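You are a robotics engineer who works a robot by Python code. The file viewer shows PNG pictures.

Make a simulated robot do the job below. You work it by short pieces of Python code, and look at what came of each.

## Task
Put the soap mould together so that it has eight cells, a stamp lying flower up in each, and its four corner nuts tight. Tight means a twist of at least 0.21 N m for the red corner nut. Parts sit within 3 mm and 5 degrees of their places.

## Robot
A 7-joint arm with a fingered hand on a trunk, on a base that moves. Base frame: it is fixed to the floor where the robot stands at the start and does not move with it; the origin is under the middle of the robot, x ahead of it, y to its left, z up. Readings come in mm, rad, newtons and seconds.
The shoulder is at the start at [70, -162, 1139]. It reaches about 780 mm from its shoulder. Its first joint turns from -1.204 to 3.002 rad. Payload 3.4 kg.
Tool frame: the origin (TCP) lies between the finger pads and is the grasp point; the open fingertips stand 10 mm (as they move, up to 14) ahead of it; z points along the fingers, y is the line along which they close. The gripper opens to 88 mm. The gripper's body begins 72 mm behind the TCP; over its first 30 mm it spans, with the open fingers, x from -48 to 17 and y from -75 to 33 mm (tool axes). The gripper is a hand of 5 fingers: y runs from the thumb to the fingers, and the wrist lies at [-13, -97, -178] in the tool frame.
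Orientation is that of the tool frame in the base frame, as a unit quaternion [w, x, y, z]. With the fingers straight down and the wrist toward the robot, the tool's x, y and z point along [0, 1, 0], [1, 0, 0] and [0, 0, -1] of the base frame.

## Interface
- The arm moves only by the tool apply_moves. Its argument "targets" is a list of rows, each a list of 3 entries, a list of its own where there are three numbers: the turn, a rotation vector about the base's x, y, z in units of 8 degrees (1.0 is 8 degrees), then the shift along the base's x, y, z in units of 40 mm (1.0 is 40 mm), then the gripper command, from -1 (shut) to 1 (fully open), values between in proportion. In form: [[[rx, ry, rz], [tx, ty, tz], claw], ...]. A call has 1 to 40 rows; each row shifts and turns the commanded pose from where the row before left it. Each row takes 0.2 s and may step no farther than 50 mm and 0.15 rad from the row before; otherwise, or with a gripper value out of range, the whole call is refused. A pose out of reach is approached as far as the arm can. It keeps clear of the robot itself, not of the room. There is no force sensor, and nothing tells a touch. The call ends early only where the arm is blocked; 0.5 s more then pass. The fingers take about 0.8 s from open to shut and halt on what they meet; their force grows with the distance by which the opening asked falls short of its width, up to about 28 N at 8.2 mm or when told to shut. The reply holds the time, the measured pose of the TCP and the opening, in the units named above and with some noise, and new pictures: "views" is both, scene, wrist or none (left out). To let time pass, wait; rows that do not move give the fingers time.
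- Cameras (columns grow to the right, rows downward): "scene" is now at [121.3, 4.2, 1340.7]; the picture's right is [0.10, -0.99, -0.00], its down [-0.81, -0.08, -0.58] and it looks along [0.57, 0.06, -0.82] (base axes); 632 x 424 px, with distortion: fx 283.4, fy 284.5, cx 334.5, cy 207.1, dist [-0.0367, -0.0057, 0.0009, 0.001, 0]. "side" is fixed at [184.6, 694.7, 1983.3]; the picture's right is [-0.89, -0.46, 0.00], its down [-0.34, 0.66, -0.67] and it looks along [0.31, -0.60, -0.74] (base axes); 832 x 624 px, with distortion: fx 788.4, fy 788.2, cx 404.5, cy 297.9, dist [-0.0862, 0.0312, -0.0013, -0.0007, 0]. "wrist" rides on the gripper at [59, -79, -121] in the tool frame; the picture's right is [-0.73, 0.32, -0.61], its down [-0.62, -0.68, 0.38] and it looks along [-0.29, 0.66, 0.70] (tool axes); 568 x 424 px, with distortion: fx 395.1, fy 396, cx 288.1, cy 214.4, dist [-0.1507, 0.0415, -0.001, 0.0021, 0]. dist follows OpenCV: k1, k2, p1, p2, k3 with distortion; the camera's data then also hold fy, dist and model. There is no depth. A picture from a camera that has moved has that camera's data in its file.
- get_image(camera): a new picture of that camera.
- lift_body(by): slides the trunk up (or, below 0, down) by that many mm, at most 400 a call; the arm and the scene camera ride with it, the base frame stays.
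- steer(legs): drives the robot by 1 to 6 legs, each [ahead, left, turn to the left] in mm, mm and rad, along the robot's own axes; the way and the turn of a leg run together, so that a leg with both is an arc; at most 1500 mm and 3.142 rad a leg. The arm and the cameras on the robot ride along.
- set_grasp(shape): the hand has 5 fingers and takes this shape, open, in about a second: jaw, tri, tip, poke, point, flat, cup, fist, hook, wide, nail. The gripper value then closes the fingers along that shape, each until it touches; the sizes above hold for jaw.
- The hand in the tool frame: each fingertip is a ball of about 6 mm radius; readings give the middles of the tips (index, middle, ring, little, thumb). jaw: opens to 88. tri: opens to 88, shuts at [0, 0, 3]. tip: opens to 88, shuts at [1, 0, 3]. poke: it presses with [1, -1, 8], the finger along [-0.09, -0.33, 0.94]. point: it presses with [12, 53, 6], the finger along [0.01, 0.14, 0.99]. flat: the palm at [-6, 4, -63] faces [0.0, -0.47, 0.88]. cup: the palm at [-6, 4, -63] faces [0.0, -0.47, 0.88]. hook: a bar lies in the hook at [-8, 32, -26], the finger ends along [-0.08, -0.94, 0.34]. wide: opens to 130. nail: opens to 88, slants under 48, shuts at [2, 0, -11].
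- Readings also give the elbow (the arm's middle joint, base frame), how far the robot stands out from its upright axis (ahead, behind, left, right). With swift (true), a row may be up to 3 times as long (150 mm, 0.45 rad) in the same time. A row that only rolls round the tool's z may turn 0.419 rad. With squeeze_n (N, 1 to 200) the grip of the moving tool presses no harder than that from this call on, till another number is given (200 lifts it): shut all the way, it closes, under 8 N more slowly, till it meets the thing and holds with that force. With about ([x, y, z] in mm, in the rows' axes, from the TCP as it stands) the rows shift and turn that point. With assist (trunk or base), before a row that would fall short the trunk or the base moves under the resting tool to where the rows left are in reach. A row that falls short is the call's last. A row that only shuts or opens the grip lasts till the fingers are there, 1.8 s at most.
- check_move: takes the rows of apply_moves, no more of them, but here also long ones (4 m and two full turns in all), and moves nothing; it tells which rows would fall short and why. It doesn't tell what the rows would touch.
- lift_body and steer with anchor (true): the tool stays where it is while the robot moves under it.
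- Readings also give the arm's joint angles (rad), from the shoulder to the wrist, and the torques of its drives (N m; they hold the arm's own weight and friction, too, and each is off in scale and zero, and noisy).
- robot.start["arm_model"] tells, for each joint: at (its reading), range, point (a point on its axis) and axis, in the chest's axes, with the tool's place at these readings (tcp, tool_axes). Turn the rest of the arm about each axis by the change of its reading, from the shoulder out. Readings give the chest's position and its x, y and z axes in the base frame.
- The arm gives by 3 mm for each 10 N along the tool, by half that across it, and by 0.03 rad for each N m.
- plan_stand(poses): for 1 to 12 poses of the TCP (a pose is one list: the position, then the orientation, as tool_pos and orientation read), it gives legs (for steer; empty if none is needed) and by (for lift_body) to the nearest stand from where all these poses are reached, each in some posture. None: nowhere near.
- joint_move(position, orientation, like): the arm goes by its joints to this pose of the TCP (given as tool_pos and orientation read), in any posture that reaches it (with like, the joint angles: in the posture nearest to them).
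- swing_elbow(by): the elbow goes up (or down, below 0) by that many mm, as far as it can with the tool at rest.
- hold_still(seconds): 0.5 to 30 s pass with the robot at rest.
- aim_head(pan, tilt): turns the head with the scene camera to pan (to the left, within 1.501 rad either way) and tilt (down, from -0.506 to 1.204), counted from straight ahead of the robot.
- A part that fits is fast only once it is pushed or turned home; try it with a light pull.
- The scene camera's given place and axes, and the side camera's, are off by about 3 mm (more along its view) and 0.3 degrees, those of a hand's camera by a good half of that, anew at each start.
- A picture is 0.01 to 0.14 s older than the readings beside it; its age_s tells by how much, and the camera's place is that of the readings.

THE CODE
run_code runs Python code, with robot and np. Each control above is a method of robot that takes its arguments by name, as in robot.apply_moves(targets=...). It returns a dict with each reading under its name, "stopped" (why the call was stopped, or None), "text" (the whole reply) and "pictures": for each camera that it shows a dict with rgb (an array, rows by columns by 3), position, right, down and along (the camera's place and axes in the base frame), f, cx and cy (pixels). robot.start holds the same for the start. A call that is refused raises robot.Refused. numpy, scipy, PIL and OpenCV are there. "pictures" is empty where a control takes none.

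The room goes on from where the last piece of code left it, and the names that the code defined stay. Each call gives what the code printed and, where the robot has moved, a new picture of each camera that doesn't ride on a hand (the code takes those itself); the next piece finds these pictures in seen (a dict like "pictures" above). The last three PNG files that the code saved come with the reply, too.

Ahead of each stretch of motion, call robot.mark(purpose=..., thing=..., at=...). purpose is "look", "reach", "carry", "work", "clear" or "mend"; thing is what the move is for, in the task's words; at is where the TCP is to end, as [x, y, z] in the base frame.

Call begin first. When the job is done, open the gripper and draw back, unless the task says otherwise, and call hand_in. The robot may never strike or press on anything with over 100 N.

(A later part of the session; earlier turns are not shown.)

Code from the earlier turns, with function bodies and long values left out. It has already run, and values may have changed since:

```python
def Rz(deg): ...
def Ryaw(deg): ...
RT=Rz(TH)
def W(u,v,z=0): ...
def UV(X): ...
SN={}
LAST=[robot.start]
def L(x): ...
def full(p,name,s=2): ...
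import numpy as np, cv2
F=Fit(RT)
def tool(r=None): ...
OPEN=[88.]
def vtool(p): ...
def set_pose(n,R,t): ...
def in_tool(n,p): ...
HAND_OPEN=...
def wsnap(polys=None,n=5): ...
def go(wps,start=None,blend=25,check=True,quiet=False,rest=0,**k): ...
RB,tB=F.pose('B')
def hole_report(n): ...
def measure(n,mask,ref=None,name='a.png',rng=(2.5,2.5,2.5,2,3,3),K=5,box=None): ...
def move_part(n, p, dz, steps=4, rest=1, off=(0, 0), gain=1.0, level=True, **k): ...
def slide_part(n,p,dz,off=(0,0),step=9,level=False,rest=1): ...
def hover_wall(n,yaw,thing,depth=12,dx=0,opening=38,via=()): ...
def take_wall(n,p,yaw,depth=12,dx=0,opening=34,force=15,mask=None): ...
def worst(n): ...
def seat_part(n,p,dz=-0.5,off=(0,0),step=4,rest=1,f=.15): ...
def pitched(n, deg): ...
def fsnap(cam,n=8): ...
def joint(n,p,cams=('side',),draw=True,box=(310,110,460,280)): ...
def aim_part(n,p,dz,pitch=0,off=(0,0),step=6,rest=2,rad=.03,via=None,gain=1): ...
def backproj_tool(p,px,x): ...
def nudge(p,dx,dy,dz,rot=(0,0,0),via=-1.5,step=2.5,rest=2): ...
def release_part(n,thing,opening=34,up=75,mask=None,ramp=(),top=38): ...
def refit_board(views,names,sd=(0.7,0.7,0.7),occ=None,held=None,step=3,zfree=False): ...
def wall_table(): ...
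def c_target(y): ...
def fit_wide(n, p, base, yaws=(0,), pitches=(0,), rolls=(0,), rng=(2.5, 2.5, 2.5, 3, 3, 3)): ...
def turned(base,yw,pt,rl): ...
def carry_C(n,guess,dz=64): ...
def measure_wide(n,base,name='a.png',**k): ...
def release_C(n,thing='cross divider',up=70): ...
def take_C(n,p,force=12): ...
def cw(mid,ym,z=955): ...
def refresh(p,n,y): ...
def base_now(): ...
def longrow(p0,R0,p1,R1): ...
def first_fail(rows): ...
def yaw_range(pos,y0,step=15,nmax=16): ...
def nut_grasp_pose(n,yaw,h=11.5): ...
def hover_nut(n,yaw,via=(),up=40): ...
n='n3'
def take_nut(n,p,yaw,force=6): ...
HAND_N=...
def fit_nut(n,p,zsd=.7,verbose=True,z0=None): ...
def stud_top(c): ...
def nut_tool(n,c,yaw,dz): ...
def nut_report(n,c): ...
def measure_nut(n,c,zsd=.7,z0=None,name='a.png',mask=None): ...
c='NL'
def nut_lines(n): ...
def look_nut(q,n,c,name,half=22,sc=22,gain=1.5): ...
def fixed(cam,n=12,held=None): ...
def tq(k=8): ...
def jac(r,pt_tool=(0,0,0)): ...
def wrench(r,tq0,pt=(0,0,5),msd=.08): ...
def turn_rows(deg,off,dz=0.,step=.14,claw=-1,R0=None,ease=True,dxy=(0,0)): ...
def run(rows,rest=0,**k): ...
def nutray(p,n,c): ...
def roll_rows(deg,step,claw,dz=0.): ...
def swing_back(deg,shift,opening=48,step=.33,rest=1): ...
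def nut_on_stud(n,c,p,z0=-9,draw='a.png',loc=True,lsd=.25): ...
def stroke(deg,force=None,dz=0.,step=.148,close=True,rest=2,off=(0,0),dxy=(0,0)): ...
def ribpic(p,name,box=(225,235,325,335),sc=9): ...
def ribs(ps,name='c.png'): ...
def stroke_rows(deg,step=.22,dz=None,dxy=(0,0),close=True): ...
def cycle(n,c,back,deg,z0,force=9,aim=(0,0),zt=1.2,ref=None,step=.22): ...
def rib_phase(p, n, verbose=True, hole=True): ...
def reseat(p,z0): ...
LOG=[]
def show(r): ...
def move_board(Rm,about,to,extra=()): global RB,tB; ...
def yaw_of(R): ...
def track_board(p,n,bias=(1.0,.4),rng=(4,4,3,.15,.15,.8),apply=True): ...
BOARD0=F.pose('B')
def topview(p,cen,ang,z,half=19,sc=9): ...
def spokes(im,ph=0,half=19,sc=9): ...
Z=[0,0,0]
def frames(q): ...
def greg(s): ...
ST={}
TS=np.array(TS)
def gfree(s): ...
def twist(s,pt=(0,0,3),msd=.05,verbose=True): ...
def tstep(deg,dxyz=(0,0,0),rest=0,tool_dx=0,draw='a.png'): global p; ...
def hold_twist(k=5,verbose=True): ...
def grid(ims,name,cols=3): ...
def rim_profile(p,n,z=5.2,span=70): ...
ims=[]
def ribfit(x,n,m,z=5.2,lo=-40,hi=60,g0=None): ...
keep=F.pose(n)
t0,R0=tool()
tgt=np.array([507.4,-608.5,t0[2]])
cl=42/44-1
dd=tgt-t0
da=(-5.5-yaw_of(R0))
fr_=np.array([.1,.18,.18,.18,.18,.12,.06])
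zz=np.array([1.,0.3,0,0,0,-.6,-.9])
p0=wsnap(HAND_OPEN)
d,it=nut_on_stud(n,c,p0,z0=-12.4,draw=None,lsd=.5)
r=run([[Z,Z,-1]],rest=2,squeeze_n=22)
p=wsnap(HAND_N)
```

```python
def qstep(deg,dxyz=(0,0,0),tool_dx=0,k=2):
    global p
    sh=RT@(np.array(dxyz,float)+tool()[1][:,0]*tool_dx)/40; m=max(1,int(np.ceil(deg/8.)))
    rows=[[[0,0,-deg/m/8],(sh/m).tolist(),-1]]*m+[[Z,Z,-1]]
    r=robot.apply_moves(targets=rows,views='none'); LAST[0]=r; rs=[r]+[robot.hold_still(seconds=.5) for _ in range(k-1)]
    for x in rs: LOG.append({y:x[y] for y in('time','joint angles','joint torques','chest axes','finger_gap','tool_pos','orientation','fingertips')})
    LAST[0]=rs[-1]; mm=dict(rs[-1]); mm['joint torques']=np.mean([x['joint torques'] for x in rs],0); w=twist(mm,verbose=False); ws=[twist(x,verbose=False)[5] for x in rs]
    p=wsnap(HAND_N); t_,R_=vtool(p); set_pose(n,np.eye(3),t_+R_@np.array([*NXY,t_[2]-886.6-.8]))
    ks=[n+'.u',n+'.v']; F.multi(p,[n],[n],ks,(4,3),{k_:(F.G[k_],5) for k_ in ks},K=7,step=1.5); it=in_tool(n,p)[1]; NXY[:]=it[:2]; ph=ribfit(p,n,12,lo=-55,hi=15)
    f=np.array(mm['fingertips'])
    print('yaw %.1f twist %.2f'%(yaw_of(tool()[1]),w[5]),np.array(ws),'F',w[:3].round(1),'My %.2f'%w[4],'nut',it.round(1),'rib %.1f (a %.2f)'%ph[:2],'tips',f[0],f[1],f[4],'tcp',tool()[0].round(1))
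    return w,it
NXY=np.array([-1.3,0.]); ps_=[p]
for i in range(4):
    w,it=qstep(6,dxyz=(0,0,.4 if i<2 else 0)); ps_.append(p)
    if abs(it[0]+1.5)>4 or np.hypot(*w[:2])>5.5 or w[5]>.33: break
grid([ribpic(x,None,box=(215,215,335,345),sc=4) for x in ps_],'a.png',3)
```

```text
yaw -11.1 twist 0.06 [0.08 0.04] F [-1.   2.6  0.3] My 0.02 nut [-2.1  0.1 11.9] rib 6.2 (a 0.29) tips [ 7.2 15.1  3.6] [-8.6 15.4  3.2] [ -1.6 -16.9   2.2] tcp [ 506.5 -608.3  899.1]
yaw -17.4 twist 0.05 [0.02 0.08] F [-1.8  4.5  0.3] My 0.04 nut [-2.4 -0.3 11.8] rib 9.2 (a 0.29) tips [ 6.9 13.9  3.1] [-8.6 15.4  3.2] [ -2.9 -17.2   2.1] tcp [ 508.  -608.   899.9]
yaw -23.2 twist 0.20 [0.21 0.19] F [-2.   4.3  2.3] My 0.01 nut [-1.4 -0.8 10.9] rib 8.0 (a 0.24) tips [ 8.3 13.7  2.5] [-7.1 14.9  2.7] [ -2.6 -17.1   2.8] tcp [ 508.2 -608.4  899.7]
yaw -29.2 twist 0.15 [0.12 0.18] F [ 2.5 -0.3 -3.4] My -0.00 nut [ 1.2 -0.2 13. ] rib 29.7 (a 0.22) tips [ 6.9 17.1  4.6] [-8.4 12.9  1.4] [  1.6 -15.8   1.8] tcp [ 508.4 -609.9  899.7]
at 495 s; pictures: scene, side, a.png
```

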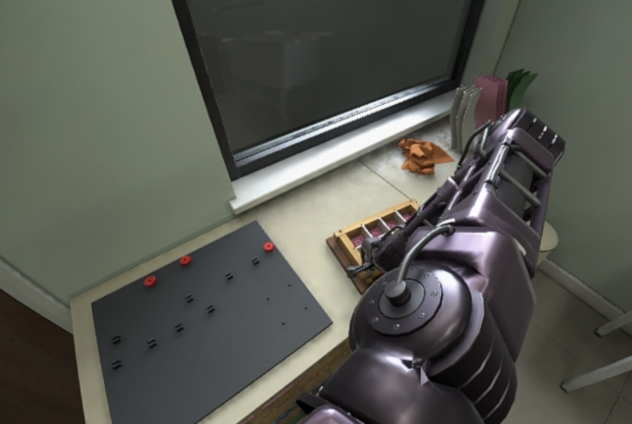

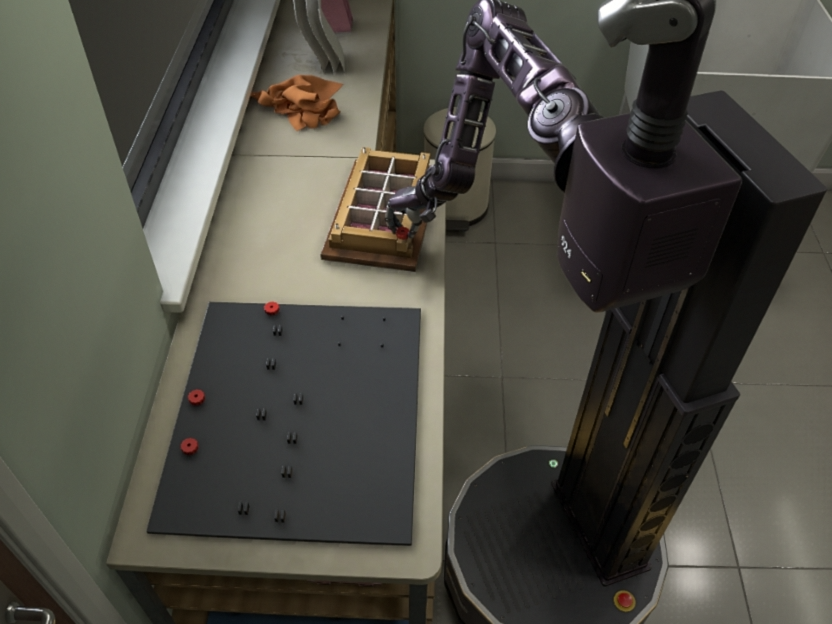

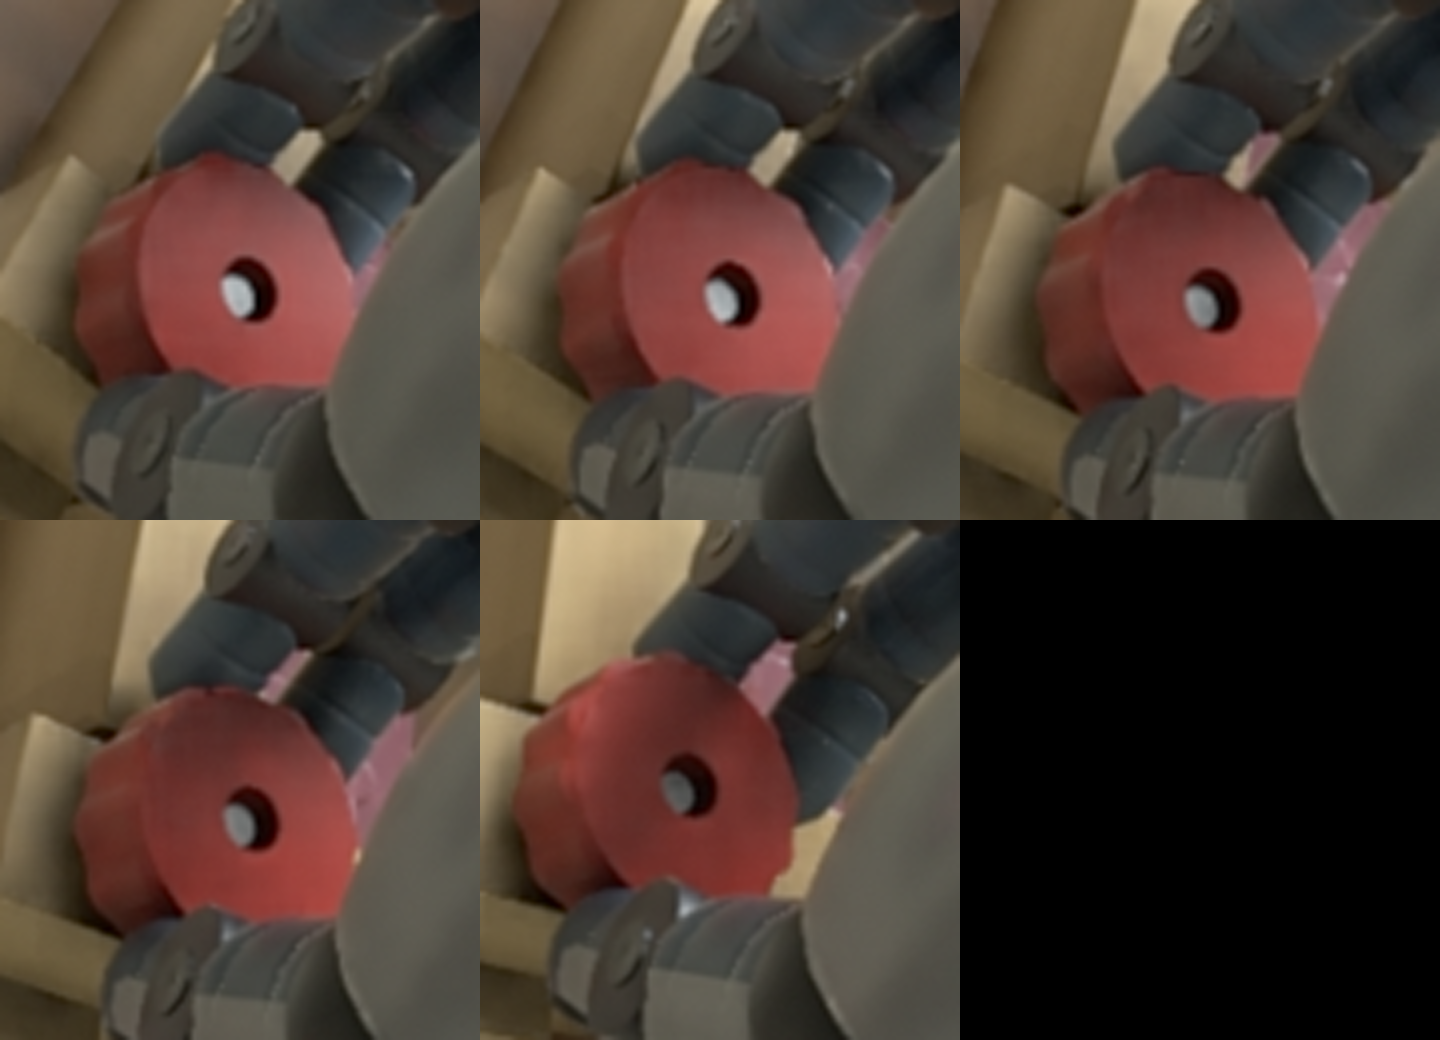

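```python
r=run([[Z,Z,44/44-1]],rest=2); twist(r)
p=wsnap(HAND_OPEN,n=6); s0=stud_top('NL'); move_board(np.eye(3),s0,s0+[2,2,0],extra=[n])
track_board(p,n,bias=(1.7,.9)); track_board(p,n,bias=(1.7,.9)); nut_on_stud(n,c,p,z0=-12.4,lsd=.5); rib_phase(p,n); print(ribfit(p,n,12,lo=-55,hi=55))
print(F.pose('B')[1]-BOARD0[1],F.G['B.a'],stud_top('NL'))
```

```text
t 496.9 stop None tcp(uv) [ 508.34 -609.05  901.1 ] rpy [ -0.48  -0.18 -29.72] gap 44.3 base [ 136.5  -275.08] 20.74 chest z 1304.8
   q [0.925, 1.686, -2.077, 2.152, -0.061, -0.969, 2.327] tq [1.23, 4.44, 1.94, 1.42, -0.4, -0.19, 0.03] elbow [ 353.83 -696.79 1300.6 ]
   tips [[7.4, 28.4, 3.3], [-7.0, 27.9, 3.4]] [0.5, -28.0, 2.1] roll room [1.222, -0.873]
   t 496.9 tool F [-0.04  0.    0.18] M [ 0. -0.] TWIST 0.00 +- 0.05 res/sd [ 0.1  0.  -0.  -0.   0.1  0.  -0. ] thumb [0.5, -28.0, 2.1]
track [209, 209, 209, 209, 209, 186, 128] med 0.24 board moved at the hand [1.04 1.24 1.5 ] turn -1.19
track [212, 212, 212, 212, 212, 192, 125] med 0.24 board moved at the hand [0.01 0.02 1.51] turn -0.01
locate [210, 210, 210, 209, 110] n=718 med 0.25 inl 0.83 [ 1.76  0.93 -1.56 -0.03  0.05  0.01] sd [0.16 0.17 0.18]
   nut [60, 60, 60, 60, 59] n=102 med 0.21 off tip [  0.76  -0.08 -12.53] sd [0.14 0.27 0.35] in tool [ 3.6   1.35 13.9 ] vtool [ 509.15 -607.7   900.42]
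   ribs: table 5.5  hand 5.2  (yaw -29.7, amp 0.28, rms 0.25, n 121, r 14.6)
(np.float64(7.492599961304591), np.float64(0.29988695913389973), np.float64(0.13723181715487148))
[ 4.47 14.81  0.  ] -8.630642152708361 [ 511.37 -605.14  899.02]
at 497 s; pictures: scene, side, a.png
```

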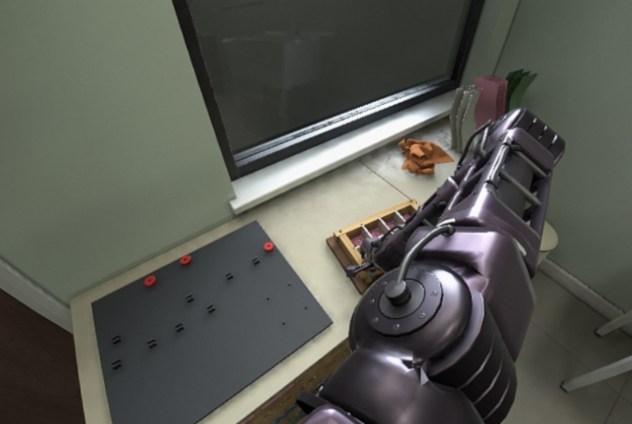

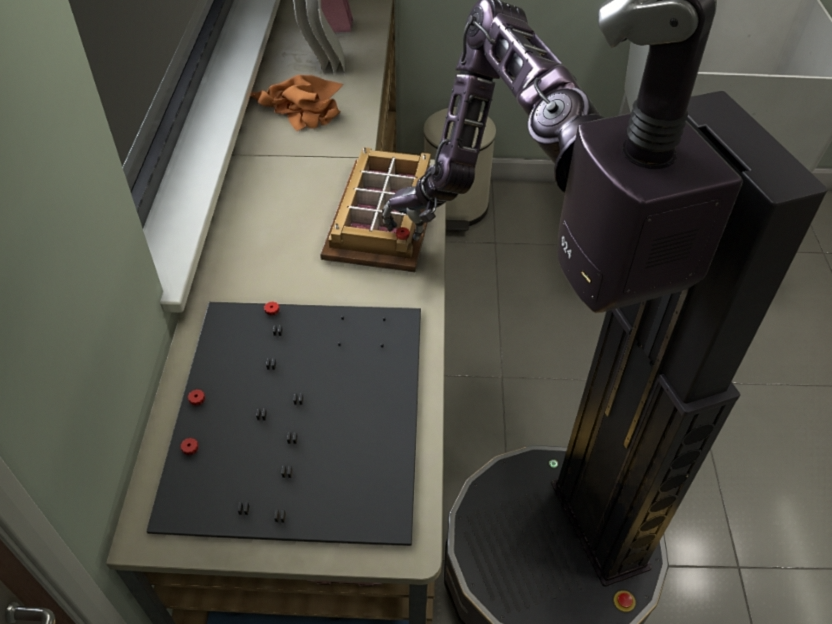

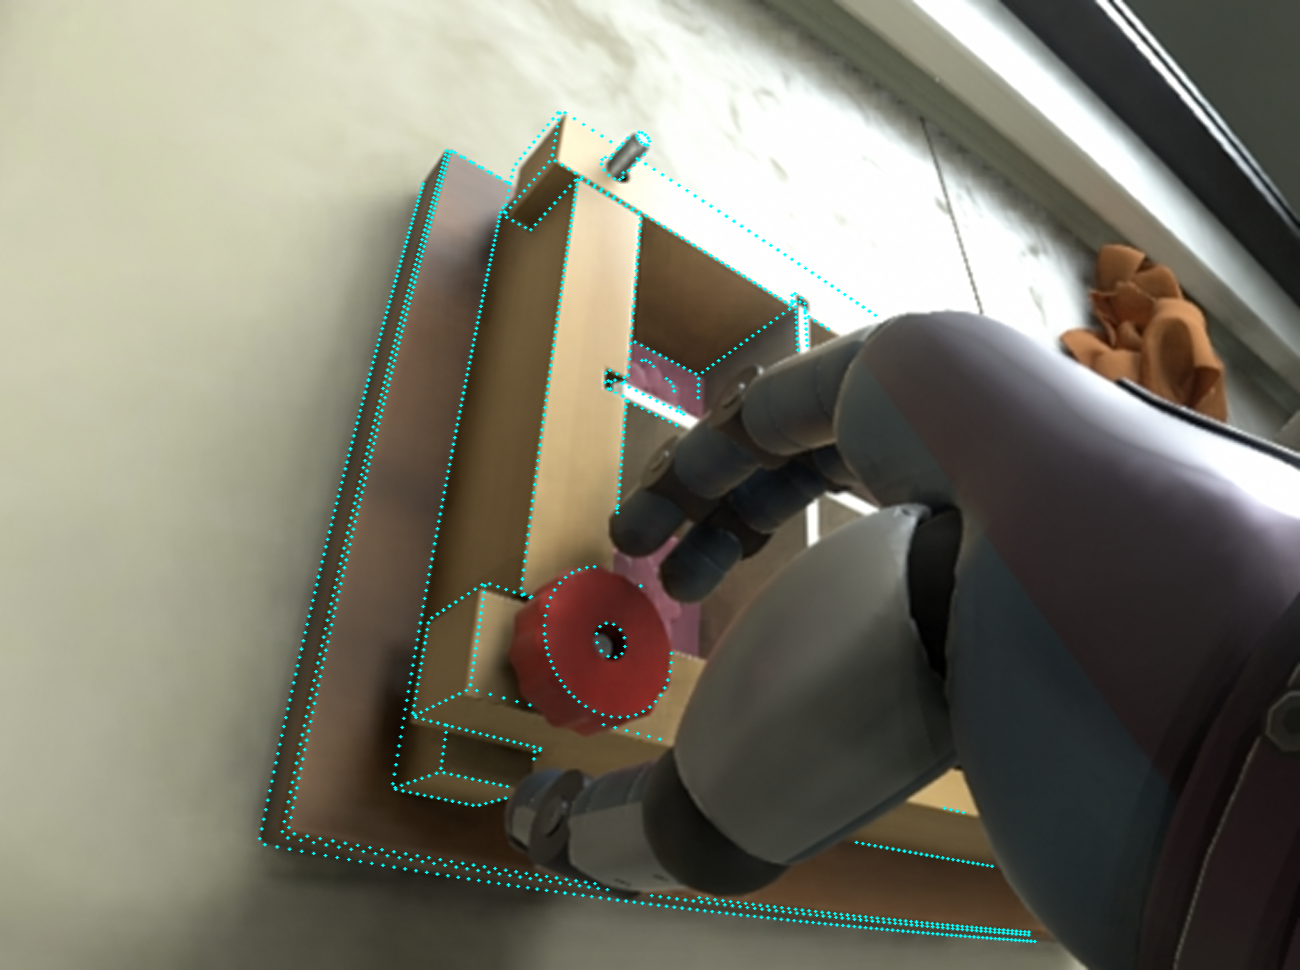

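```python
def regrip_rows(yaw,pos,opening=44,lift=1.2):
    t0,R0=tool(); dd=np.array(pos,float)-t0; da=(yaw-yaw_of(R0)+180)%360-180; k=max(4,int(np.ceil(abs(da)/7.5))+1); f=np.r_[.5,np.ones(k-2),.5]; f/=f.sum()
    fs=np.zeros(k); fs[:3]=1/3; zz=np.zeros(k); zz[0]=lift; zz[-1]-=lift*.6; zz[-2]-=lift*.4; zz[-1]+=dd[2]; dd[2]=0
    return [[[0,0,da*a/8],(RT@(dd*b+[0,0,z_])/40).tolist(),opening/44-1] for a,b,z_ in zip(f,fs,zz)]
def look_open(lsd=.5):
    global p
    p=wsnap(HAND_OPEN); d,it=nut_on_stud(n,c,p,z0=-12.4,draw=None,lsd=lsd); print('   ribs open',np.array(ribfit(p,n,12,lo=-55,hi=55))); return it
r=run(regrip_rows(-5.5,(510.4,-603.4,900.6)),rest=2); it=look_open(); p0=p
assert np.linalg.norm(it[:2]-[-2.7,-.3])<2.2
r=run([[Z,Z,-1]],rest=2,squeeze_n=200); twist(r)
NXY=it[:2].copy(); ps_=[wsnap(HAND_N)]
for a_ in(12,6,5):
    w,it=qstep(a_); ps_.append(p)
    if abs(it[0]+2.5)>3.5 or np.hypot(*w[:2])>6.5 or w[5]>.33: break
grid([ribpic(x,None,box=(215,215,335,345),sc=4) for x in ps_],'a.png',4)
```

```text
t 498.6 stop None tcp(uv) [ 508.99 -602.95  900.9 ] rpy [-0.53 -0.24 -5.4 ] gap 44.3 base [ 136.5  -275.08] 20.74 chest z 1304.9
   q [0.953, 1.752, -2.133, 2.077, -0.367, -0.644, 2.192] tq [1.18, 4.01, 1.86, 0.81, -0.43, -0.09, 0.07] elbow [ 332.39 -701.55 1310.8 ]
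   tips [[7.4, 28.4, 3.3], [-7.0, 27.9, 3.4]] [0.5, -28.0, 2.1] roll room [1.571, -0.524]
locate [140, 139, 139, 139, 68] n=463 med 0.38 inl 0.75 [ 1.35  1.45  0.07 -0.01  0.06  0.13] sd [0.17 0.16 0.26]
   nut [47, 47, 47, 47, 47] n=73 med 0.27 off tip [  0.66  -0.16 -11.99] sd [0.31 0.29 0.54] in tool [-2.97  2.18 12.64] vtool [ 510.07 -602.17  899.65]
   ribs open [5.11 0.3  0.25]
Traceback (most recent call last):
  File "code223", line 9, in <module>
    assert np.linalg.norm(it[:2]-[-2.7,-.3])<2.2
           ^^^^^^^^^^^^^^^^^^^^^^^^^^^^^^^^^^^^^
AssertionError
at 499 s; pictures: scene, side
```

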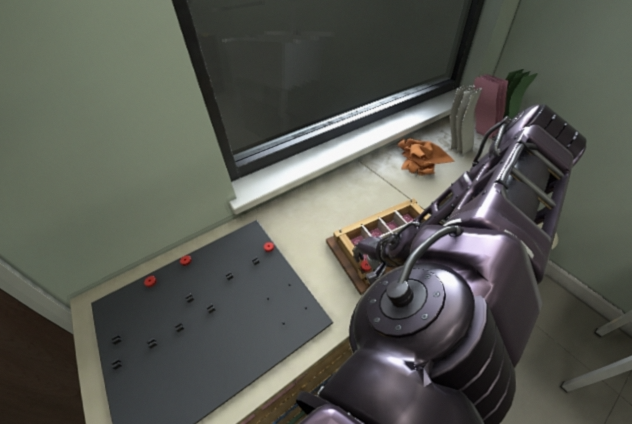

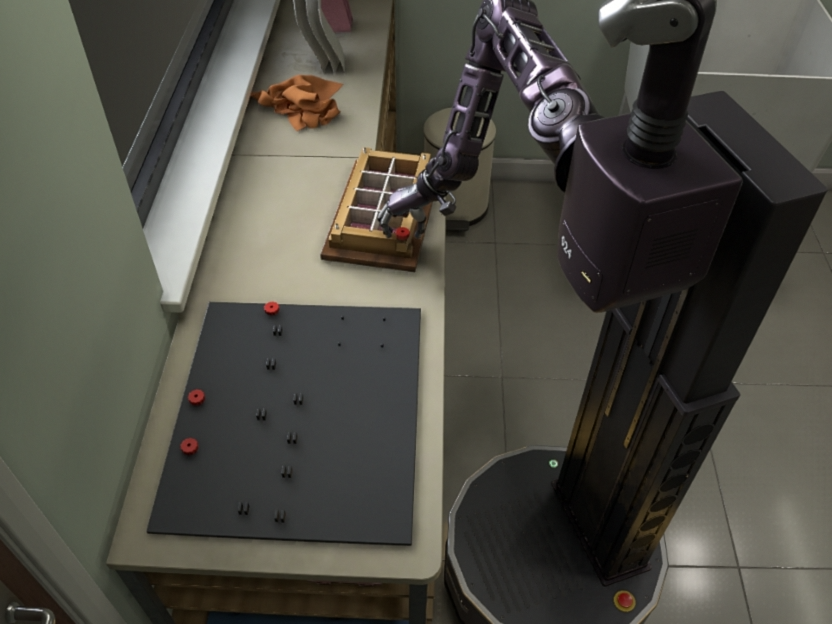

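```python
sh=RT@(tool()[1][:,1]*1.3)/40
r=run([[Z,sh.tolist(),38/44-1],[Z,Z,-1]],rest=2,squeeze_n=200); twist(r)
NXY=np.array([-3.,.8]); ps_=[wsnap(HAND_N)]
for a_ in(12,6,5):
    w,it=qstep(a_); ps_.append(p)
    if abs(it[0]+2.5)>3.5 or np.hypot(*w[:2])>6.5 or w[5]>.33: break
grid([ribpic(x,None,box=(215,215,335,345),sc=4) for x in ps_],'a.png',4)
```

```text
t 500.5 stop None tcp(uv) [ 509.52 -602.54  900.1 ] rpy [-0.28 -0.2  -5.31] gap 17.8 base [ 136.5  -275.08] 20.74 chest z 1304.9
   q [0.953, 1.751, -2.129, 2.077, -0.363, -0.644, 2.189] tq [1.39, 5.49, 2.25, -0.49, -0.31, -0.51, 0.02] elbow [ 333.77 -697.67 1310.6 ]
   tips [[5.4, 15.4, 3.0], [-8.0, 16.9, 2.6]] [0.6, -14.6, 1.9] roll room [1.571, -0.524]
   t 500.5 tool F [-1.96  2.12  1.8 ] M [0.02 0.04] TWIST 0.01 +- 0.04 res/sd [ 1.6  1.9 -0.  -1.8 -0.2  1.6  0.3] thumb [0.6, -14.6, 1.9]
yaw -17.2 twist 0.08 [0.06 0.09] F [-2.7  3.2  4.4] My 0.02 nut [-4.8  0.9 12.3] rib 5.3 (a 0.38) tips [ 8.3 12.6  2.8] [-3.1 18.   3.3] [ -1.6 -16.1   1.7] tcp [ 510.3 -601.7  899.6]
yaw -23.5 twist 0.09 [0.04 0.14] F [-1.5 -6.4 -4.1] My -0.02 nut [-5.   1.7 11.4] rib 4.9 (a 0.72) tips [ 5.5 10.1  3.3] [-9.8  1.2 -0.3] [ 5.9  6.6 -5. ] tcp [ 514.4 -604.3  899.2]
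at 504 s; pictures: scene, side, a.png
```

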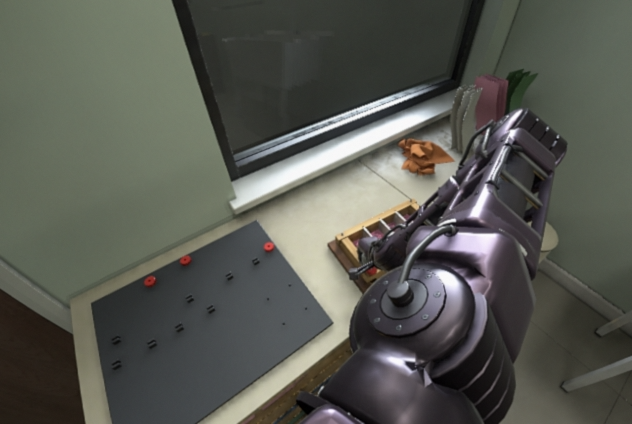

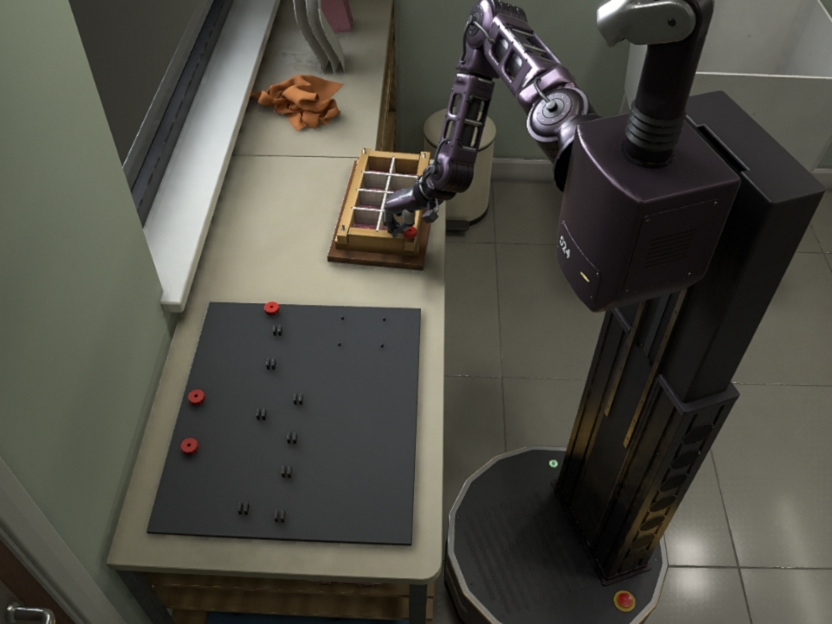

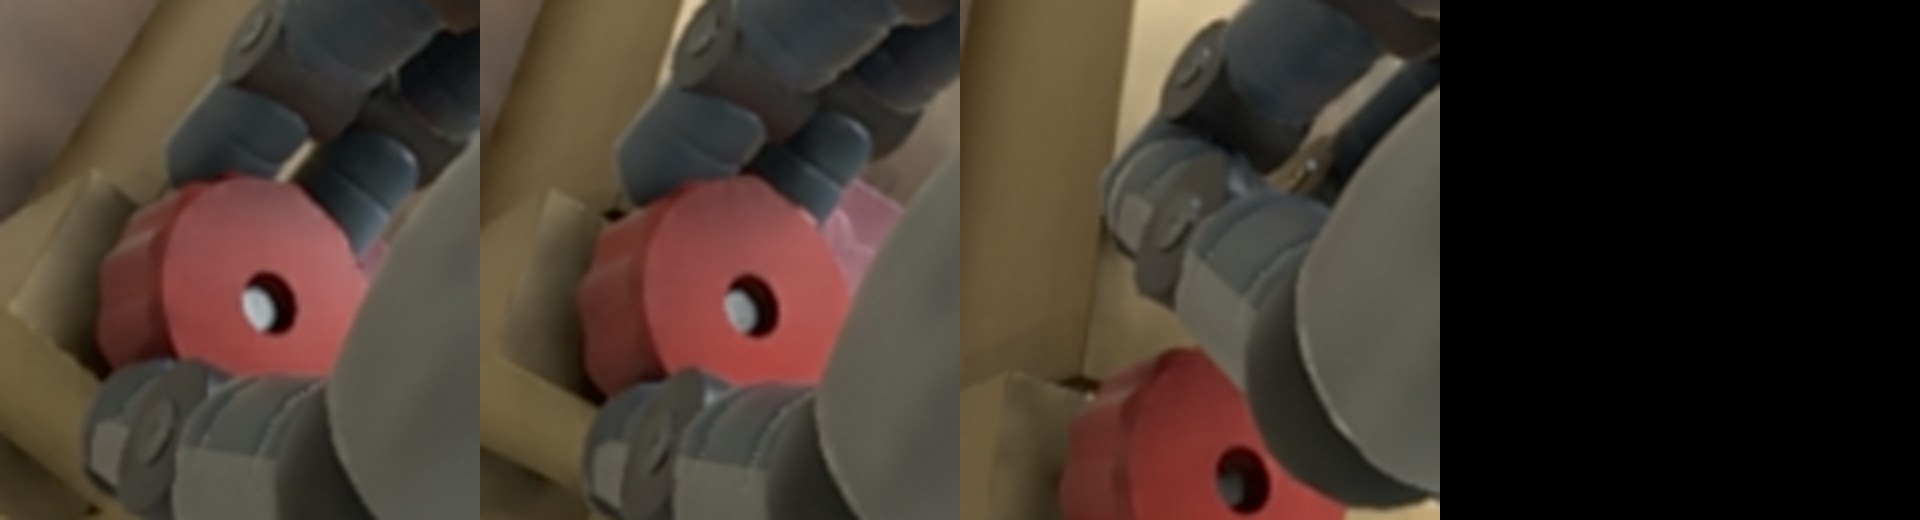

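```python
t0,R0=tool(); robot.mark(purpose='mend',thing='corner nut',at=L(W(*(t0+[0,0,22]))))
ey=R0[:,1]; ex=R0[:,0]
rows=[[Z,(RT@(ey*4+ex*1+[0,0,1.5])/40).tolist(),-1],[Z,(RT@(ey*2+ex*1+[0,0,7])/40).tolist(),-1],[Z,(RT@np.array([0,0,9.])/40).tolist(),-1],[Z,(RT@np.array([0,0,6.])/40).tolist(),-.7],[Z,Z,44/44-1]]
r=run(rows,rest=2,squeeze_n=9); twist(r)
p=wsnap(HAND_OPEN,n=6); s0=stud_top('NL'); move_board(Rz(2.5),s0,s0+[-15,-5,0],extra=[n])
track_board(p,n,bias=(1.7,.9),rng=(7,7,3,.15,.15,2.)); track_board(p,n,bias=(1.7,.9)); nut_on_stud(n,c,p,z0=-12.4,lsd=.5); print(ribfit(p,n,12,lo=-55,hi=55))
print(F.pose('B')[1]-BOARD0[1],F.G['B.a'],stud_top('NL')); q=fixed('side')
```

```text
t 505.9 stop None tcp(uv) [ 516.81 -604.41  923.  ] rpy [ -0.41  -0.24 -23.48] gap 43.8 base [ 136.5  -275.08] 20.74 chest z 1304.3
   q [0.969, 1.765, -2.037, 2.19, -0.033, -0.887, 2.157] tq [0.92, 3.95, 2.25, 1.46, -0.45, -0.13, 0.03] elbow [ 333.27 -698.98 1312.9 ]
   tips [[7.6, 27.7, 3.5], [-7.0, 28.4, 3.0]] [0.5, -28.5, 3.5] roll room [0.698, -4.363]
   t 505.9 tool F [ 0.11 -0.05  0.3 ] M [-0.   -0.01] TWIST 0.00 +- 0.04 res/sd [ 0.1 -0.4 -0.2  0.2 -0.2 -0.3  0. ] thumb [0.5, -28.5, 3.5]
track [190, 190, 190, 187, 173, 118, 77] med 0.27 board moved at the hand [-0.78  1.29  0.63] turn 0.56
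track [191, 191, 191, 191, 187, 148, 136] med 0.25 board moved at the hand [-0.01 -0.01  0.63] turn 0.01
locate [189, 189, 189, 189, 148] n=568 med 0.27 inl 0.80 [ 1.65  0.94 -0.64 -0.02 -0.06 -0.01] sd [0.24 0.16 0.2 ]
   nut [22, 22, 22, 22, 20] n=40 med 0.28 off tip [  0.31  -0.11 -11.47] sd [0.15 0.32 0.59] in tool [-13.88 -18.05  34.68] vtool [ 517.91 -603.42  922.26]
(np.float64(8.54162984917028), np.float64(0.25401829826789507), np.float64(0.2380680874265469))
[-4.   13.64  0.  ] -5.556020129965731 [ 495.63 -609.08  899.02]
   side 921 med|r| 0.34 inl 0.70
[ 0.47  0.31 -1.08  0.01 -0.01 -0.01]
at 506 s; pictures: scene, side, a.png
```

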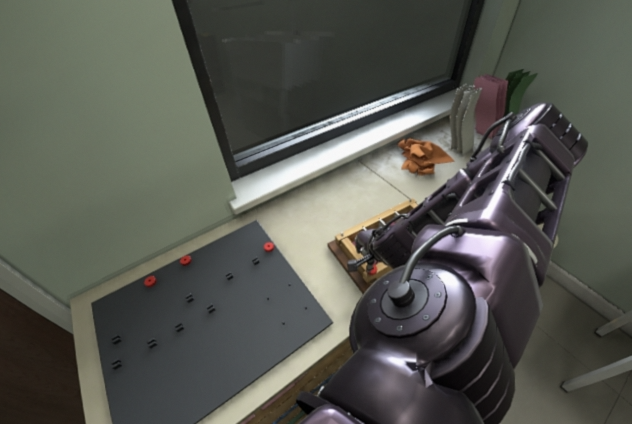

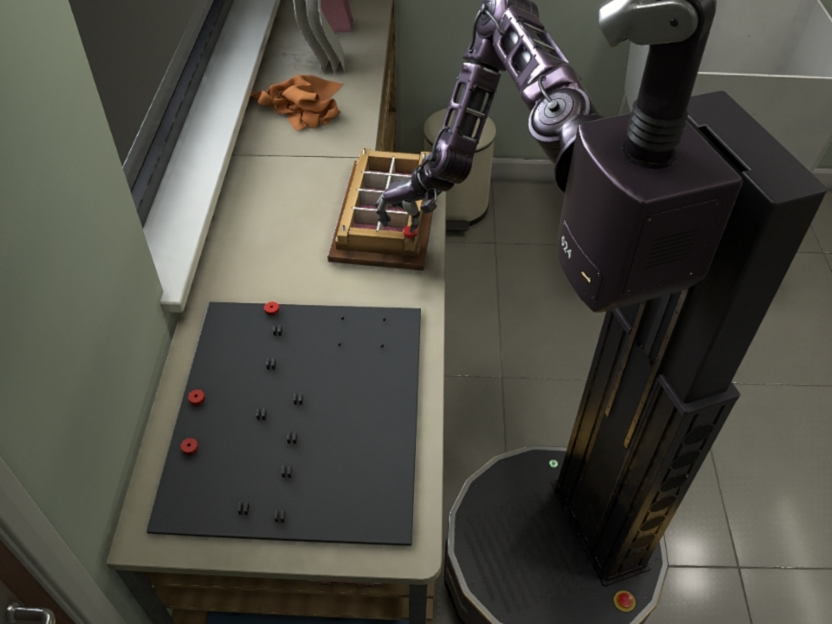

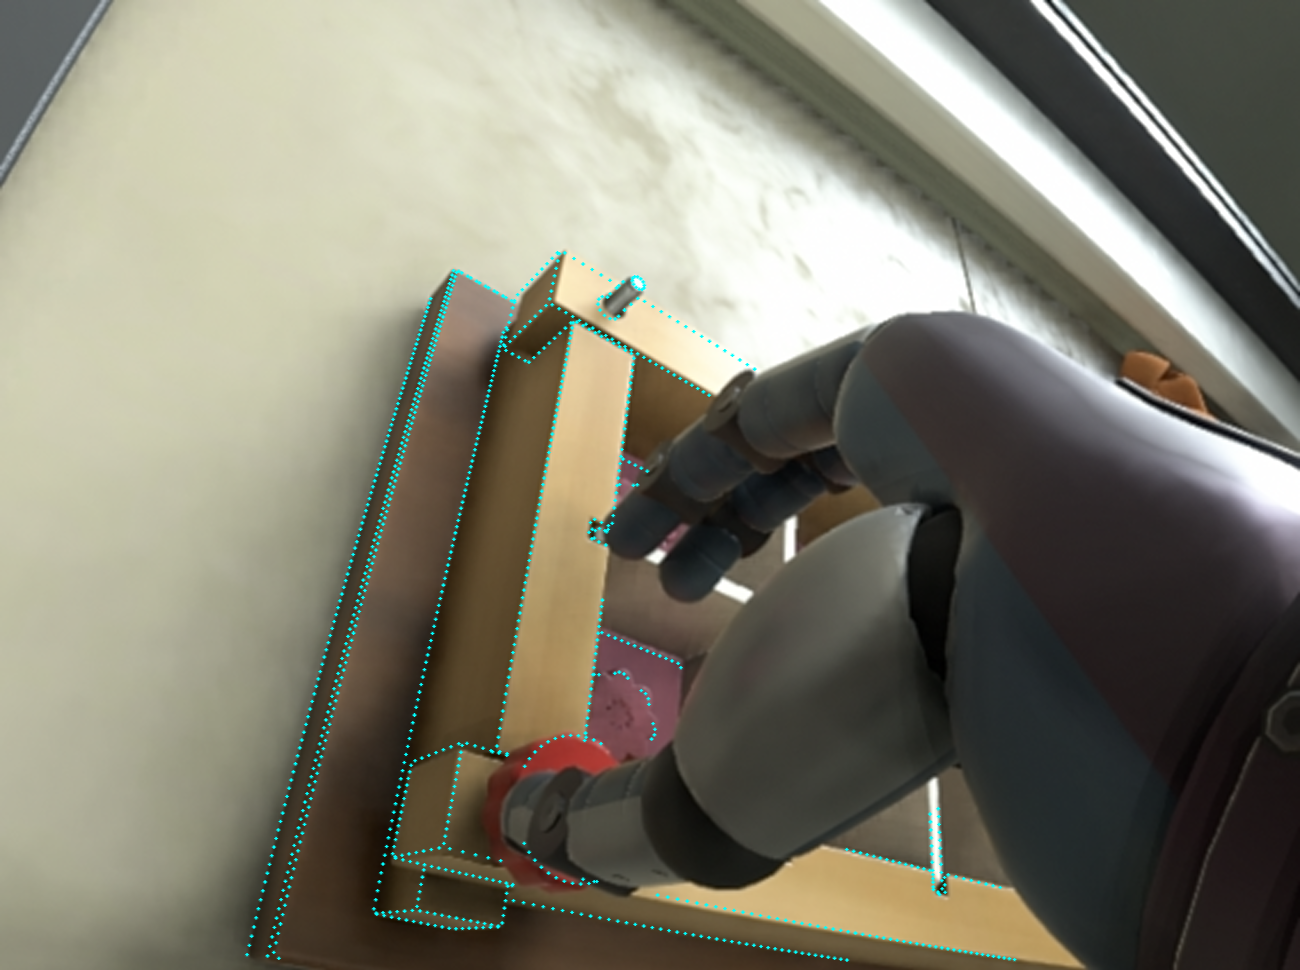

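```python
for t in TS[(TS<384)]:
    s=ST[t]; w=twist(s,verbose=False); P_=UV(s['tool_pos'])
    if t>150 and s['finger_gap']<30: print(t,s.get('shape'),'gap',s['finger_gap'],P_.round(0),'F',w[:3].round(1),'tw %.2f'%w[5],'tips',s['fingertips'][0],s['fingertips'][1],s['fingertips'][2],s['fingertips'][4])
```

```text
3]
217.6 tri gap 9.4 [ 623. -763.  924.] F [-0.   0.1 -0.8] tw 0.00 tips [7.0, 9.1, 2.9] [-7.5, 9.7, 2.6] [-20.7, -4.3, -55.5] [0.0, -11.4, 2.3]
219.2 tri gap 9.4 [ 628. -761.  920.] F [-0.2 -0.8 -2.4] tw -0.01 tips [7.0, 9.1, 2.9] [-7.5, 9.7, 2.6] [-20.7, -4.3, -55.5] [0.0, -11.4, 2.3]
220.2 tri gap 9.4 [ 626. -763.  919.] F [ 0.3  0.2 -0.1] tw 0.04 tips [7.0, 9.1, 2.9] [-7.5, 9.7, 2.6] [-20.7, -4.3, -55.5] [0.0, -11.4, 2.3]
221.6 tri gap 9.4 [ 627. -765.  912.] F [-0.2 -0.4 -1.4] tw -0.03 tips [7.0, 9.1, 2.9] [-7.5, 9.7, 2.6] [-20.7, -4.3, -55.5] [0.0, -11.4, 2.3]
223.3 tri gap 9.2 [ 627. -763.  905.] F [0.2 1.  0.4] tw -0.00 tips [5.9, 10.3, 2.9] [-8.7, 10.6, 3.1] [-20.7, -4.3, -55.5] [0.0, -11.4, 2.3]
225.1 tri gap 9.2 [ 628. -765.  886.] F [-0.   0.7  0.3] tw -0.03 tips [5.9, 10.3, 2.9] [-8.7, 10.6, 3.1] [-20.7, -4.3, -55.5] [0.0, -11.4, 2.3]
226.8 tri gap 9.4 [ 627. -764.  875.] F [-0.5 -0.7  2.8] tw -0.05 tips [7.4, 9.0, 3.2] [-7.5, 10.0, 3.3] [-20.7, -4.3, -55.5] [0.0, -11.4, 2.3]
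234.2 tri gap 28.5 [ 712. -317.  909.] F [-0.1 -0.1  0. ] tw 0.01 tips [6.9, 19.6, 3.4] [-7.8, 20.5, 2.6] [-21.7, -6.3, -45.9] [0.3, -20.6, 1.8]
235.4 tri gap 28.5 [ 706. -318.  886.] F [ 0.2 -0.  -0.3] tw -0.02 tips [6.9, 19.6, 3.4] [-7.8, 20.5, 2.6] [-21.7, -6.3, -45.9] [0.3, -20.6, 1.8]
238.3 tri gap 16.2 [ 707. -317.  864.] F [-0.1  0.3 -0.1] tw -0.02 tips [7.1, 11.8, 2.4] [-7.7, 12.1, 2.3] [-20.8, -6.0, -47.8] [0.4, -11.6, 2.0]
245.9 tri gap 9.4 [ 486. -751.  934.] F [-0.3  0.  -1.3] tw 0.02 tips [5.6, 8.9, 2.6] [-7.0, 10.6, 2.3] [-20.8, -4.4, -54.8] [0.4, -11.6, 2.0]
247.7 tri gap 9.4 [ 482. -749.  921.] F [-0.  -0.4 -0.8] tw -0.01 tips [5.6, 8.9, 2.6] [-7.0, 10.6, 2.3] [-20.8, -4.4, -54.8] [0.4, -11.6, 2.0]
249.2 tri gap 9.4 [ 483. -750.  912.] F [ 0.  -0.2 -0.3] tw -0.02 tips [5.6, 8.9, 2.6] [-7.0, 10.6, 2.3] [-20.8, -4.4, -54.8] [0.4, -11.6, 2.0]
251.3 tri gap 9.4 [ 482. -751.  889.] F [ 0.5 -0.1 -0.4] tw -0.02 tips [5.6, 8.9, 2.6] [-7.0, 10.6, 2.3] [-20.8, -4.4, -54.8] [0.4, -11.6, 2.0]
253.2 tri gap 9.3 [ 483. -750.  875.] F [1.  0.4 0.8] tw -0.05 tips [6.5, 8.8, 2.7] [-6.4, 9.6, 3.5] [-20.8, -4.4, -54.8] [0.6, -11.2, 2.4]
265.0 tri gap 22.1 [ 743. -100.  901.] F [-0.1 -0.1  0.2] tw 0.02 tips [6.8, 17.2, 3.0] [-7.0, 16.6, 3.4] [-21.6, -4.3, -46.0] [-0.3, -18.0, 2.3]
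267.7 tri gap 0.0 [ 743. -103.  860.] F [0.4 0.6 0.9] tw 0.00 tips [8.0, 3.2, 4.8] [-6.4, 4.9, 3.1] [-19.6, -6.4, -48.0] [0.0, -7.7, 3.5]
273.9 tri gap 0.0 [ 559. -740.  945.] F [-0.1  0.4  0.1] tw 0.02 tips [10.3, 1.1, 3.2] [-9.3, 5.6, 1.9] [-20.9, -4.3, -55.9] [0.5, -8.7, 2.9]
276.2 tri gap 0.0 [ 559. -745.  932.] F [-0.1  0.7  0.4] tw -0.02 tips [10.3, 1.1, 3.2] [-9.3, 5.6, 1.9] [-20.9, -4.3, -55.9] [1.1, -8.1, 3.3]
277.6 tri gap 0.0 [ 559. -744.  922.] F [-0.  -0.2 -0.4] tw -0.01 tips [10.3, 1.1, 3.2] [-9.3, 5.6, 1.9] [-20.9, -4.3, -55.9] [1.1, -8.1, 3.3]
279.1 tri gap 0.0 [ 559. -744.  915.] F [-0.1 -1.1 -1.3] tw -0.00 tips [10.3, 1.1, 3.2] [-8.4, 6.2, 2.3] [-20.9, -4.3, -55.9] [1.0, -6.6, 2.5]
281.1 tri gap 0.0 [ 557. -742.  885.] F [ 0.3 -0.1 -0.5] tw 0.02 tips [10.7, 2.2, 2.8] [-8.4, 6.2, 2.3] [-20.9, -4.3, -55.9] [1.0, -6.6, 2.5]
282.3 tri gap 0.0 [ 557. -743.  880.] F [-0.   0.5  0.5] tw -0.03 tips [10.7, 2.2, 2.8] [-8.4, 6.2, 2.3] [-20.9, -4.3, -55.9] [1.0, -6.6, 2.5]
285.5 tri gap 21.0 [ 558. -743.  949.] F [0.2 0.6 1. ] tw 0.00 tips [8.7, 16.7, 3.3] [-7.8, 16.4, 3.6] [-20.3, -6.4, -45.3] [-0.1, -18.1, 3.2]
289.4 tri gap 21.0 [ 742. -385.  901.] F [-0.1 -1.  -0.7] tw -0.01 tips [8.7, 16.7, 3.3] [-7.8, 16.4, 3.6] [-20.3, -6.4, -45.3] [-0.1, -18.1, 3.2]
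292.0 tri gap 0.0 [ 741. -383.  860.] F [-0.  -1.6  0.2] tw 0.00 tips [8.0, 2.9, 4.4] [-6.7, 4.6, 2.8] [-22.1, -6.4, -48.4] [-0.2, -7.6, 2.8]
297.4 tri gap 0.0 [ 521. -817.  940.] F [ 0.1 -0.4 -0.8] tw 0.03 tips [8.0, 2.9, 4.4] [-7.9, 5.8, 3.1] [-21.8, -3.3, -55.2] [-0.1, -7.6, 4.3]
299.1 tri gap 0.0 [ 525. -814.  929.] F [0.6 1.1 1.7] tw 0.03 tips [8.0, 2.9, 4.4] [-7.7, 4.4, 3.4] [-21.8, -3.3, -55.2] [-0.1, -7.6, 4.3]
300.6 tri gap 0.0 [ 524. -815.  924.] F [-0.1  0.  -0.5] tw -0.02 tips [8.0, 2.9, 4.4] [-7.7, 4.4, 3.4] [-21.8, -3.3, -55.2] [-0.1, -7.6, 4.3]
302.3 tri gap 0.0 [ 525. -815.  913.] F [0.1 0.3 0.6] tw -0.01 tips [8.0, 2.9, 4.4] [-7.7, 4.4, 3.4] [-21.8, -3.3, -55.2] [-0.1, -7.6, 4.3]
304.4 tri gap 0.0 [ 522. -815.  890.] F [-0.1  0.6  1.5] tw 0.01 tips [7.5, 3.9, 4.2] [-8.3, 5.5, 3.3] [-21.8, -3.3, -55.2] [-0.1, -7.6, 4.3]
306.1 tri gap 0.0 [ 522. -816.  876.] F [-0.1 -0.4 -0.6] tw -0.00 tips [7.5, 3.9, 4.2] [-8.3, 5.5, 3.3] [-21.8, -3.3, -55.2] [-0.1, -7.6, 4.3]
309.5 tri gap 21.0 [ 521. -817.  946.] F [0.6 0.6 1.5] tw -0.00 tips [7.2, 17.6, 3.7] [-6.2, 17.1, 3.5] [-20.6, -6.4, -46.0] [-0.9, -17.9, 2.9]
314.8 tri gap 21.0 [ 685. -226.  902.] F [-0.1 -0.1 -0.4] tw 0.03 tips [7.2, 17.6, 3.7] [-6.2, 17.1, 3.5] [-20.6, -6.4, -46.0] [-0.9, -17.9, 2.9]
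317.9 tri gap 0.2 [ 682. -228.  859.] F [ 0.  -0.2 -0.4] tw -0.03 tips [7.7, 5.6, 3.2] [-6.0, 5.2, 3.1] [-20.6, -6.5, -50.8] [0.9, -5.6, 1.6]
323.9 tri gap 0.2 [ 526. -758.  942.] F [ 0.  -0.2 -1.2] tw 0.00 tips [7.0, 5.4, 2.8] [-7.8, 5.6, 3.1] [-20.7, -4.4, -55.0] [-1.5, -6.6, 0.9]
326.0 tri gap 0.2 [ 529. -755.  924.] F [ 0.  -0.   0.1] tw 0.02 tips [7.0, 5.4, 2.8] [-8.1, 5.7, 1.9] [-20.7, -4.4, -55.0] [0.0, -5.9, 2.3]
327.9 tri gap 0.2 [ 530. -755.  919.] F [-0.   0.  -0.5] tw 0.00 tips [7.0, 5.4, 2.8] [-7.3, 5.6, 2.0] [-20.7, -4.4, -55.0] [0.0, -5.9, 2.3]
329.6 tri gap 0.2 [ 527. -754.  910.] F [ 0.   0.2 -0.2] tw 0.00 tips [7.0, 5.4, 2.8] [-5.9, 5.9, 2.6] [-20.7, -4.4, -55.0] [0.0, -5.9, 2.3]
331.9 tri gap 0.2 [ 528. -754.  886.] F [-0.4 -0.4  0.1] tw 0.01 tips [7.0, 5.4, 2.8] [-8.5, 6.0, 1.7] [-20.7, -4.4, -55.0] [0.0, -5.9, 2.3]
333.6 tri gap 0.2 [ 528. -754.  873.] F [-1.1 -1.3 -0.2] tw 0.04 tips [6.1, 5.3, 2.5] [-8.7, 6.0, 3.9] [-20.7, -4.4, -55.0] [0.0, -5.9, 2.3]
336.8 tri gap 20.0 [ 528. -752.  943.] F [0.5 0.4 1. ] tw 0.05 tips [7.4, 16.9, 3.9] [-7.5, 16.6, 3.7] [-20.6, -5.9, -47.8] [-0.3, -16.6, 3.0]
342.4 tri gap 20.1 [686. -29. 902.] F [-0.2  0.1 -0.7] tw -0.00 tips [7.4, 16.9, 3.9] [-7.5, 16.6, 3.7] [-20.6, -5.9, -47.8] [-0.3, -16.6, 3.0]
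345.1 tri gap 0.0 [683. -30. 861.] F [-0.3 -0.8  0.1] tw 0.02 tips [7.3, 2.7, 3.1] [-7.1, 4.0, 2.4] [-20.4, -5.7, -48.5] [-0.4, -8.2, 2.6]
351.5 tri gap 0.0 [ 585. -699.  940.] F [-0.3 -0.5 -0.4] tw 0.01 tips [8.6, 2.4, 3.4] [-8.4, 4.6, 3.3] [-20.9, -3.9, -55.3] [-0.4, -7.3, 3.6]
353.1 tri gap 0.0 [ 585. -700.  928.] F [ 0.  -0.   0.2] tw -0.02 tips [8.5, 2.4, 3.3] [-8.4, 4.6, 3.3] [-20.9, -3.9, -55.3] [0.0, -8.2, 2.2]
354.8 tri gap 0.0 [ 587. -701.  922.] F [-0.   0.  -0.4] tw -0.02 tips [8.5, 2.4, 3.3] [-8.4, 4.6, 3.3] [-20.9, -3.9, -55.3] [-0.1, -6.5, 2.6]
356.7 tri gap 0.0 [ 585. -699.  911.] F [-2.1 -0.9  0.2] tw 0.06 tips [7.0, 1.8, 3.0] [-8.4, 4.6, 3.3] [-20.9, -3.9, -55.3] [-0.1, -6.5, 2.6]
358.8 tri gap 0.0 [ 585. -698.  886.] F [0.1 0.  0.2] tw -0.00 tips [7.0, 1.8, 3.0] [-8.4, 4.6, 3.3] [-20.9, -3.9, -55.3] [-0.1, -6.5, 2.6]
360.5 tri gap 0.0 [ 585. -700.  875.] F [-0.5  0.9  1.3] tw 0.01 tips [7.0, 1.8, 3.0] [-8.4, 4.6, 3.3] [-20.9, -3.9, -55.3] [-0.1, -6.5, 2.6]
363.9 tri gap 22.0 [ 591. -699.  940.] F [-0.1  0.   0.1] tw 0.04 tips [6.6, 18.0, 3.5] [-8.2, 17.8, 2.7] [-21.6, -5.4, -46.6] [0.2, -18.3, 3.3]
373.0 tri gap 21.3 [ 644. -163.  840.] F [-0.  -0.8 -0.3] tw -0.02 tips [6.8, 17.7, 3.5] [-7.6, 16.0, 3.4] [-20.5, -6.6, -49.5] [-0.1, -17.3, 2.1]
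378.0 tri gap 20.8 [ 497. -626.  919.] F [0.1 0.1 0.2] tw 0.01 tips [8.8, 16.2, 3.3] [-7.5, 16.9, 3.2] [-21.5, -3.7, -53.9] [0.4, -18.6, 3.0]
379.3 tri gap 22.6 [ 498. -625.  914.] F [ 0.2 -0.5 -0.9] tw 0.00 tips [8.8, 16.2, 3.3] [-7.5, 16.9, 3.2] [-21.5, -3.5, -53.3] [-0.7, -19.2, 2.2]
381.4 tri gap 21.1 [ 494. -626.  909.] F [0.1 0.  2.1] tw 0.01 tips [7.5, 16.0, 2.3] [-6.6, 16.3, 3.2] [-21.0, -4.1, -54.1] [1.0, -17.3, 3.4]
383.3 tri gap 21.5 [ 496. -625.  907.] F [-0.6  1.4 -0.8] tw 0.02 tips [7.7, 16.0, 2.4] [-8.2, 15.9, 2.1] [-21.0, -4.1, -54.1] [0.2, -19.2, 2.0]
at 506 s; pictures: none, as the robot has not moved
```

```python
nutc=stud_top(c)+RB@[.5,-.2,0]; R1=Ryaw(-5.); tgt=nutc-R1@np.array([-3.3,.3,0])-[1.6,.9,0]; tgt[2]=900.5
robot.mark(purpose='reach',thing='corner nut',at=L(W(*tgt)))
r=robot.set_grasp(shape='jaw'); show(r); OPEN[0]=88
go([(tgt+[0,0,21],R1,50,16),(tgt+[0,0,1.],R1,44,7)],blend=4,rest=2); print(LAST[0]['fingertips'])
it=look_open(); p0=p; full(p,'a.png',2.29)
```

```text
t 506.8 stop None tcp(uv) [ 516.72 -604.36  922.9 ] rpy [ -0.41  -0.24 -23.32] gap 82.1 base [ 136.5  -275.08] 20.74 chest z 1304.3
   q [0.969, 1.765, -2.037, 2.19, -0.033, -0.887, 2.157] tq [1.21, 4.28, 2.17, 1.32, -0.48, -0.17, 0.04] elbow [ 333.91 -697.84 1313.9 ]
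t 509.0 stop None tcp(uv) [ 493.78 -606.43  903.4 ] rpy [ 0.07 -0.09 -5.15] gap 44.6 base [ 136.5  -275.08] 20.74 chest z 1304.3
   q [0.969, 1.789, -2.178, 2.1, -0.429, -0.637, 2.225] tq [0.85, 4.1, 1.75, 1.26, -0.44, -0.23, 0.05] elbow [ 326.15 -700.72 1319.4 ]
[[5.0, 28.1, 2.7], [-9.2, 28.2, 3.4], [-23.7, 29.0, -0.1], [-35.6, 30.2, -10.2], [0.5, -28.9, 3.6]]
locate [130, 129, 129, 128, 128] n=461 med 0.41 inl 0.64 [ 0.51  0.56 -0.38 -0.02 -0.03 -0.09] sd [0.19 0.16 0.28]
   nut [48, 48, 48, 48, 48] n=84 med 0.21 off tip [  0.58  -0.44 -12.19] sd [0.27 0.23 0.41] in tool [-3.52  1.59 15.89] vtool [ 494.87 -605.97  902.73]
   ribs open [7.32 0.25 0.25]
at 509 s; pictures: scene, side, a.png
```

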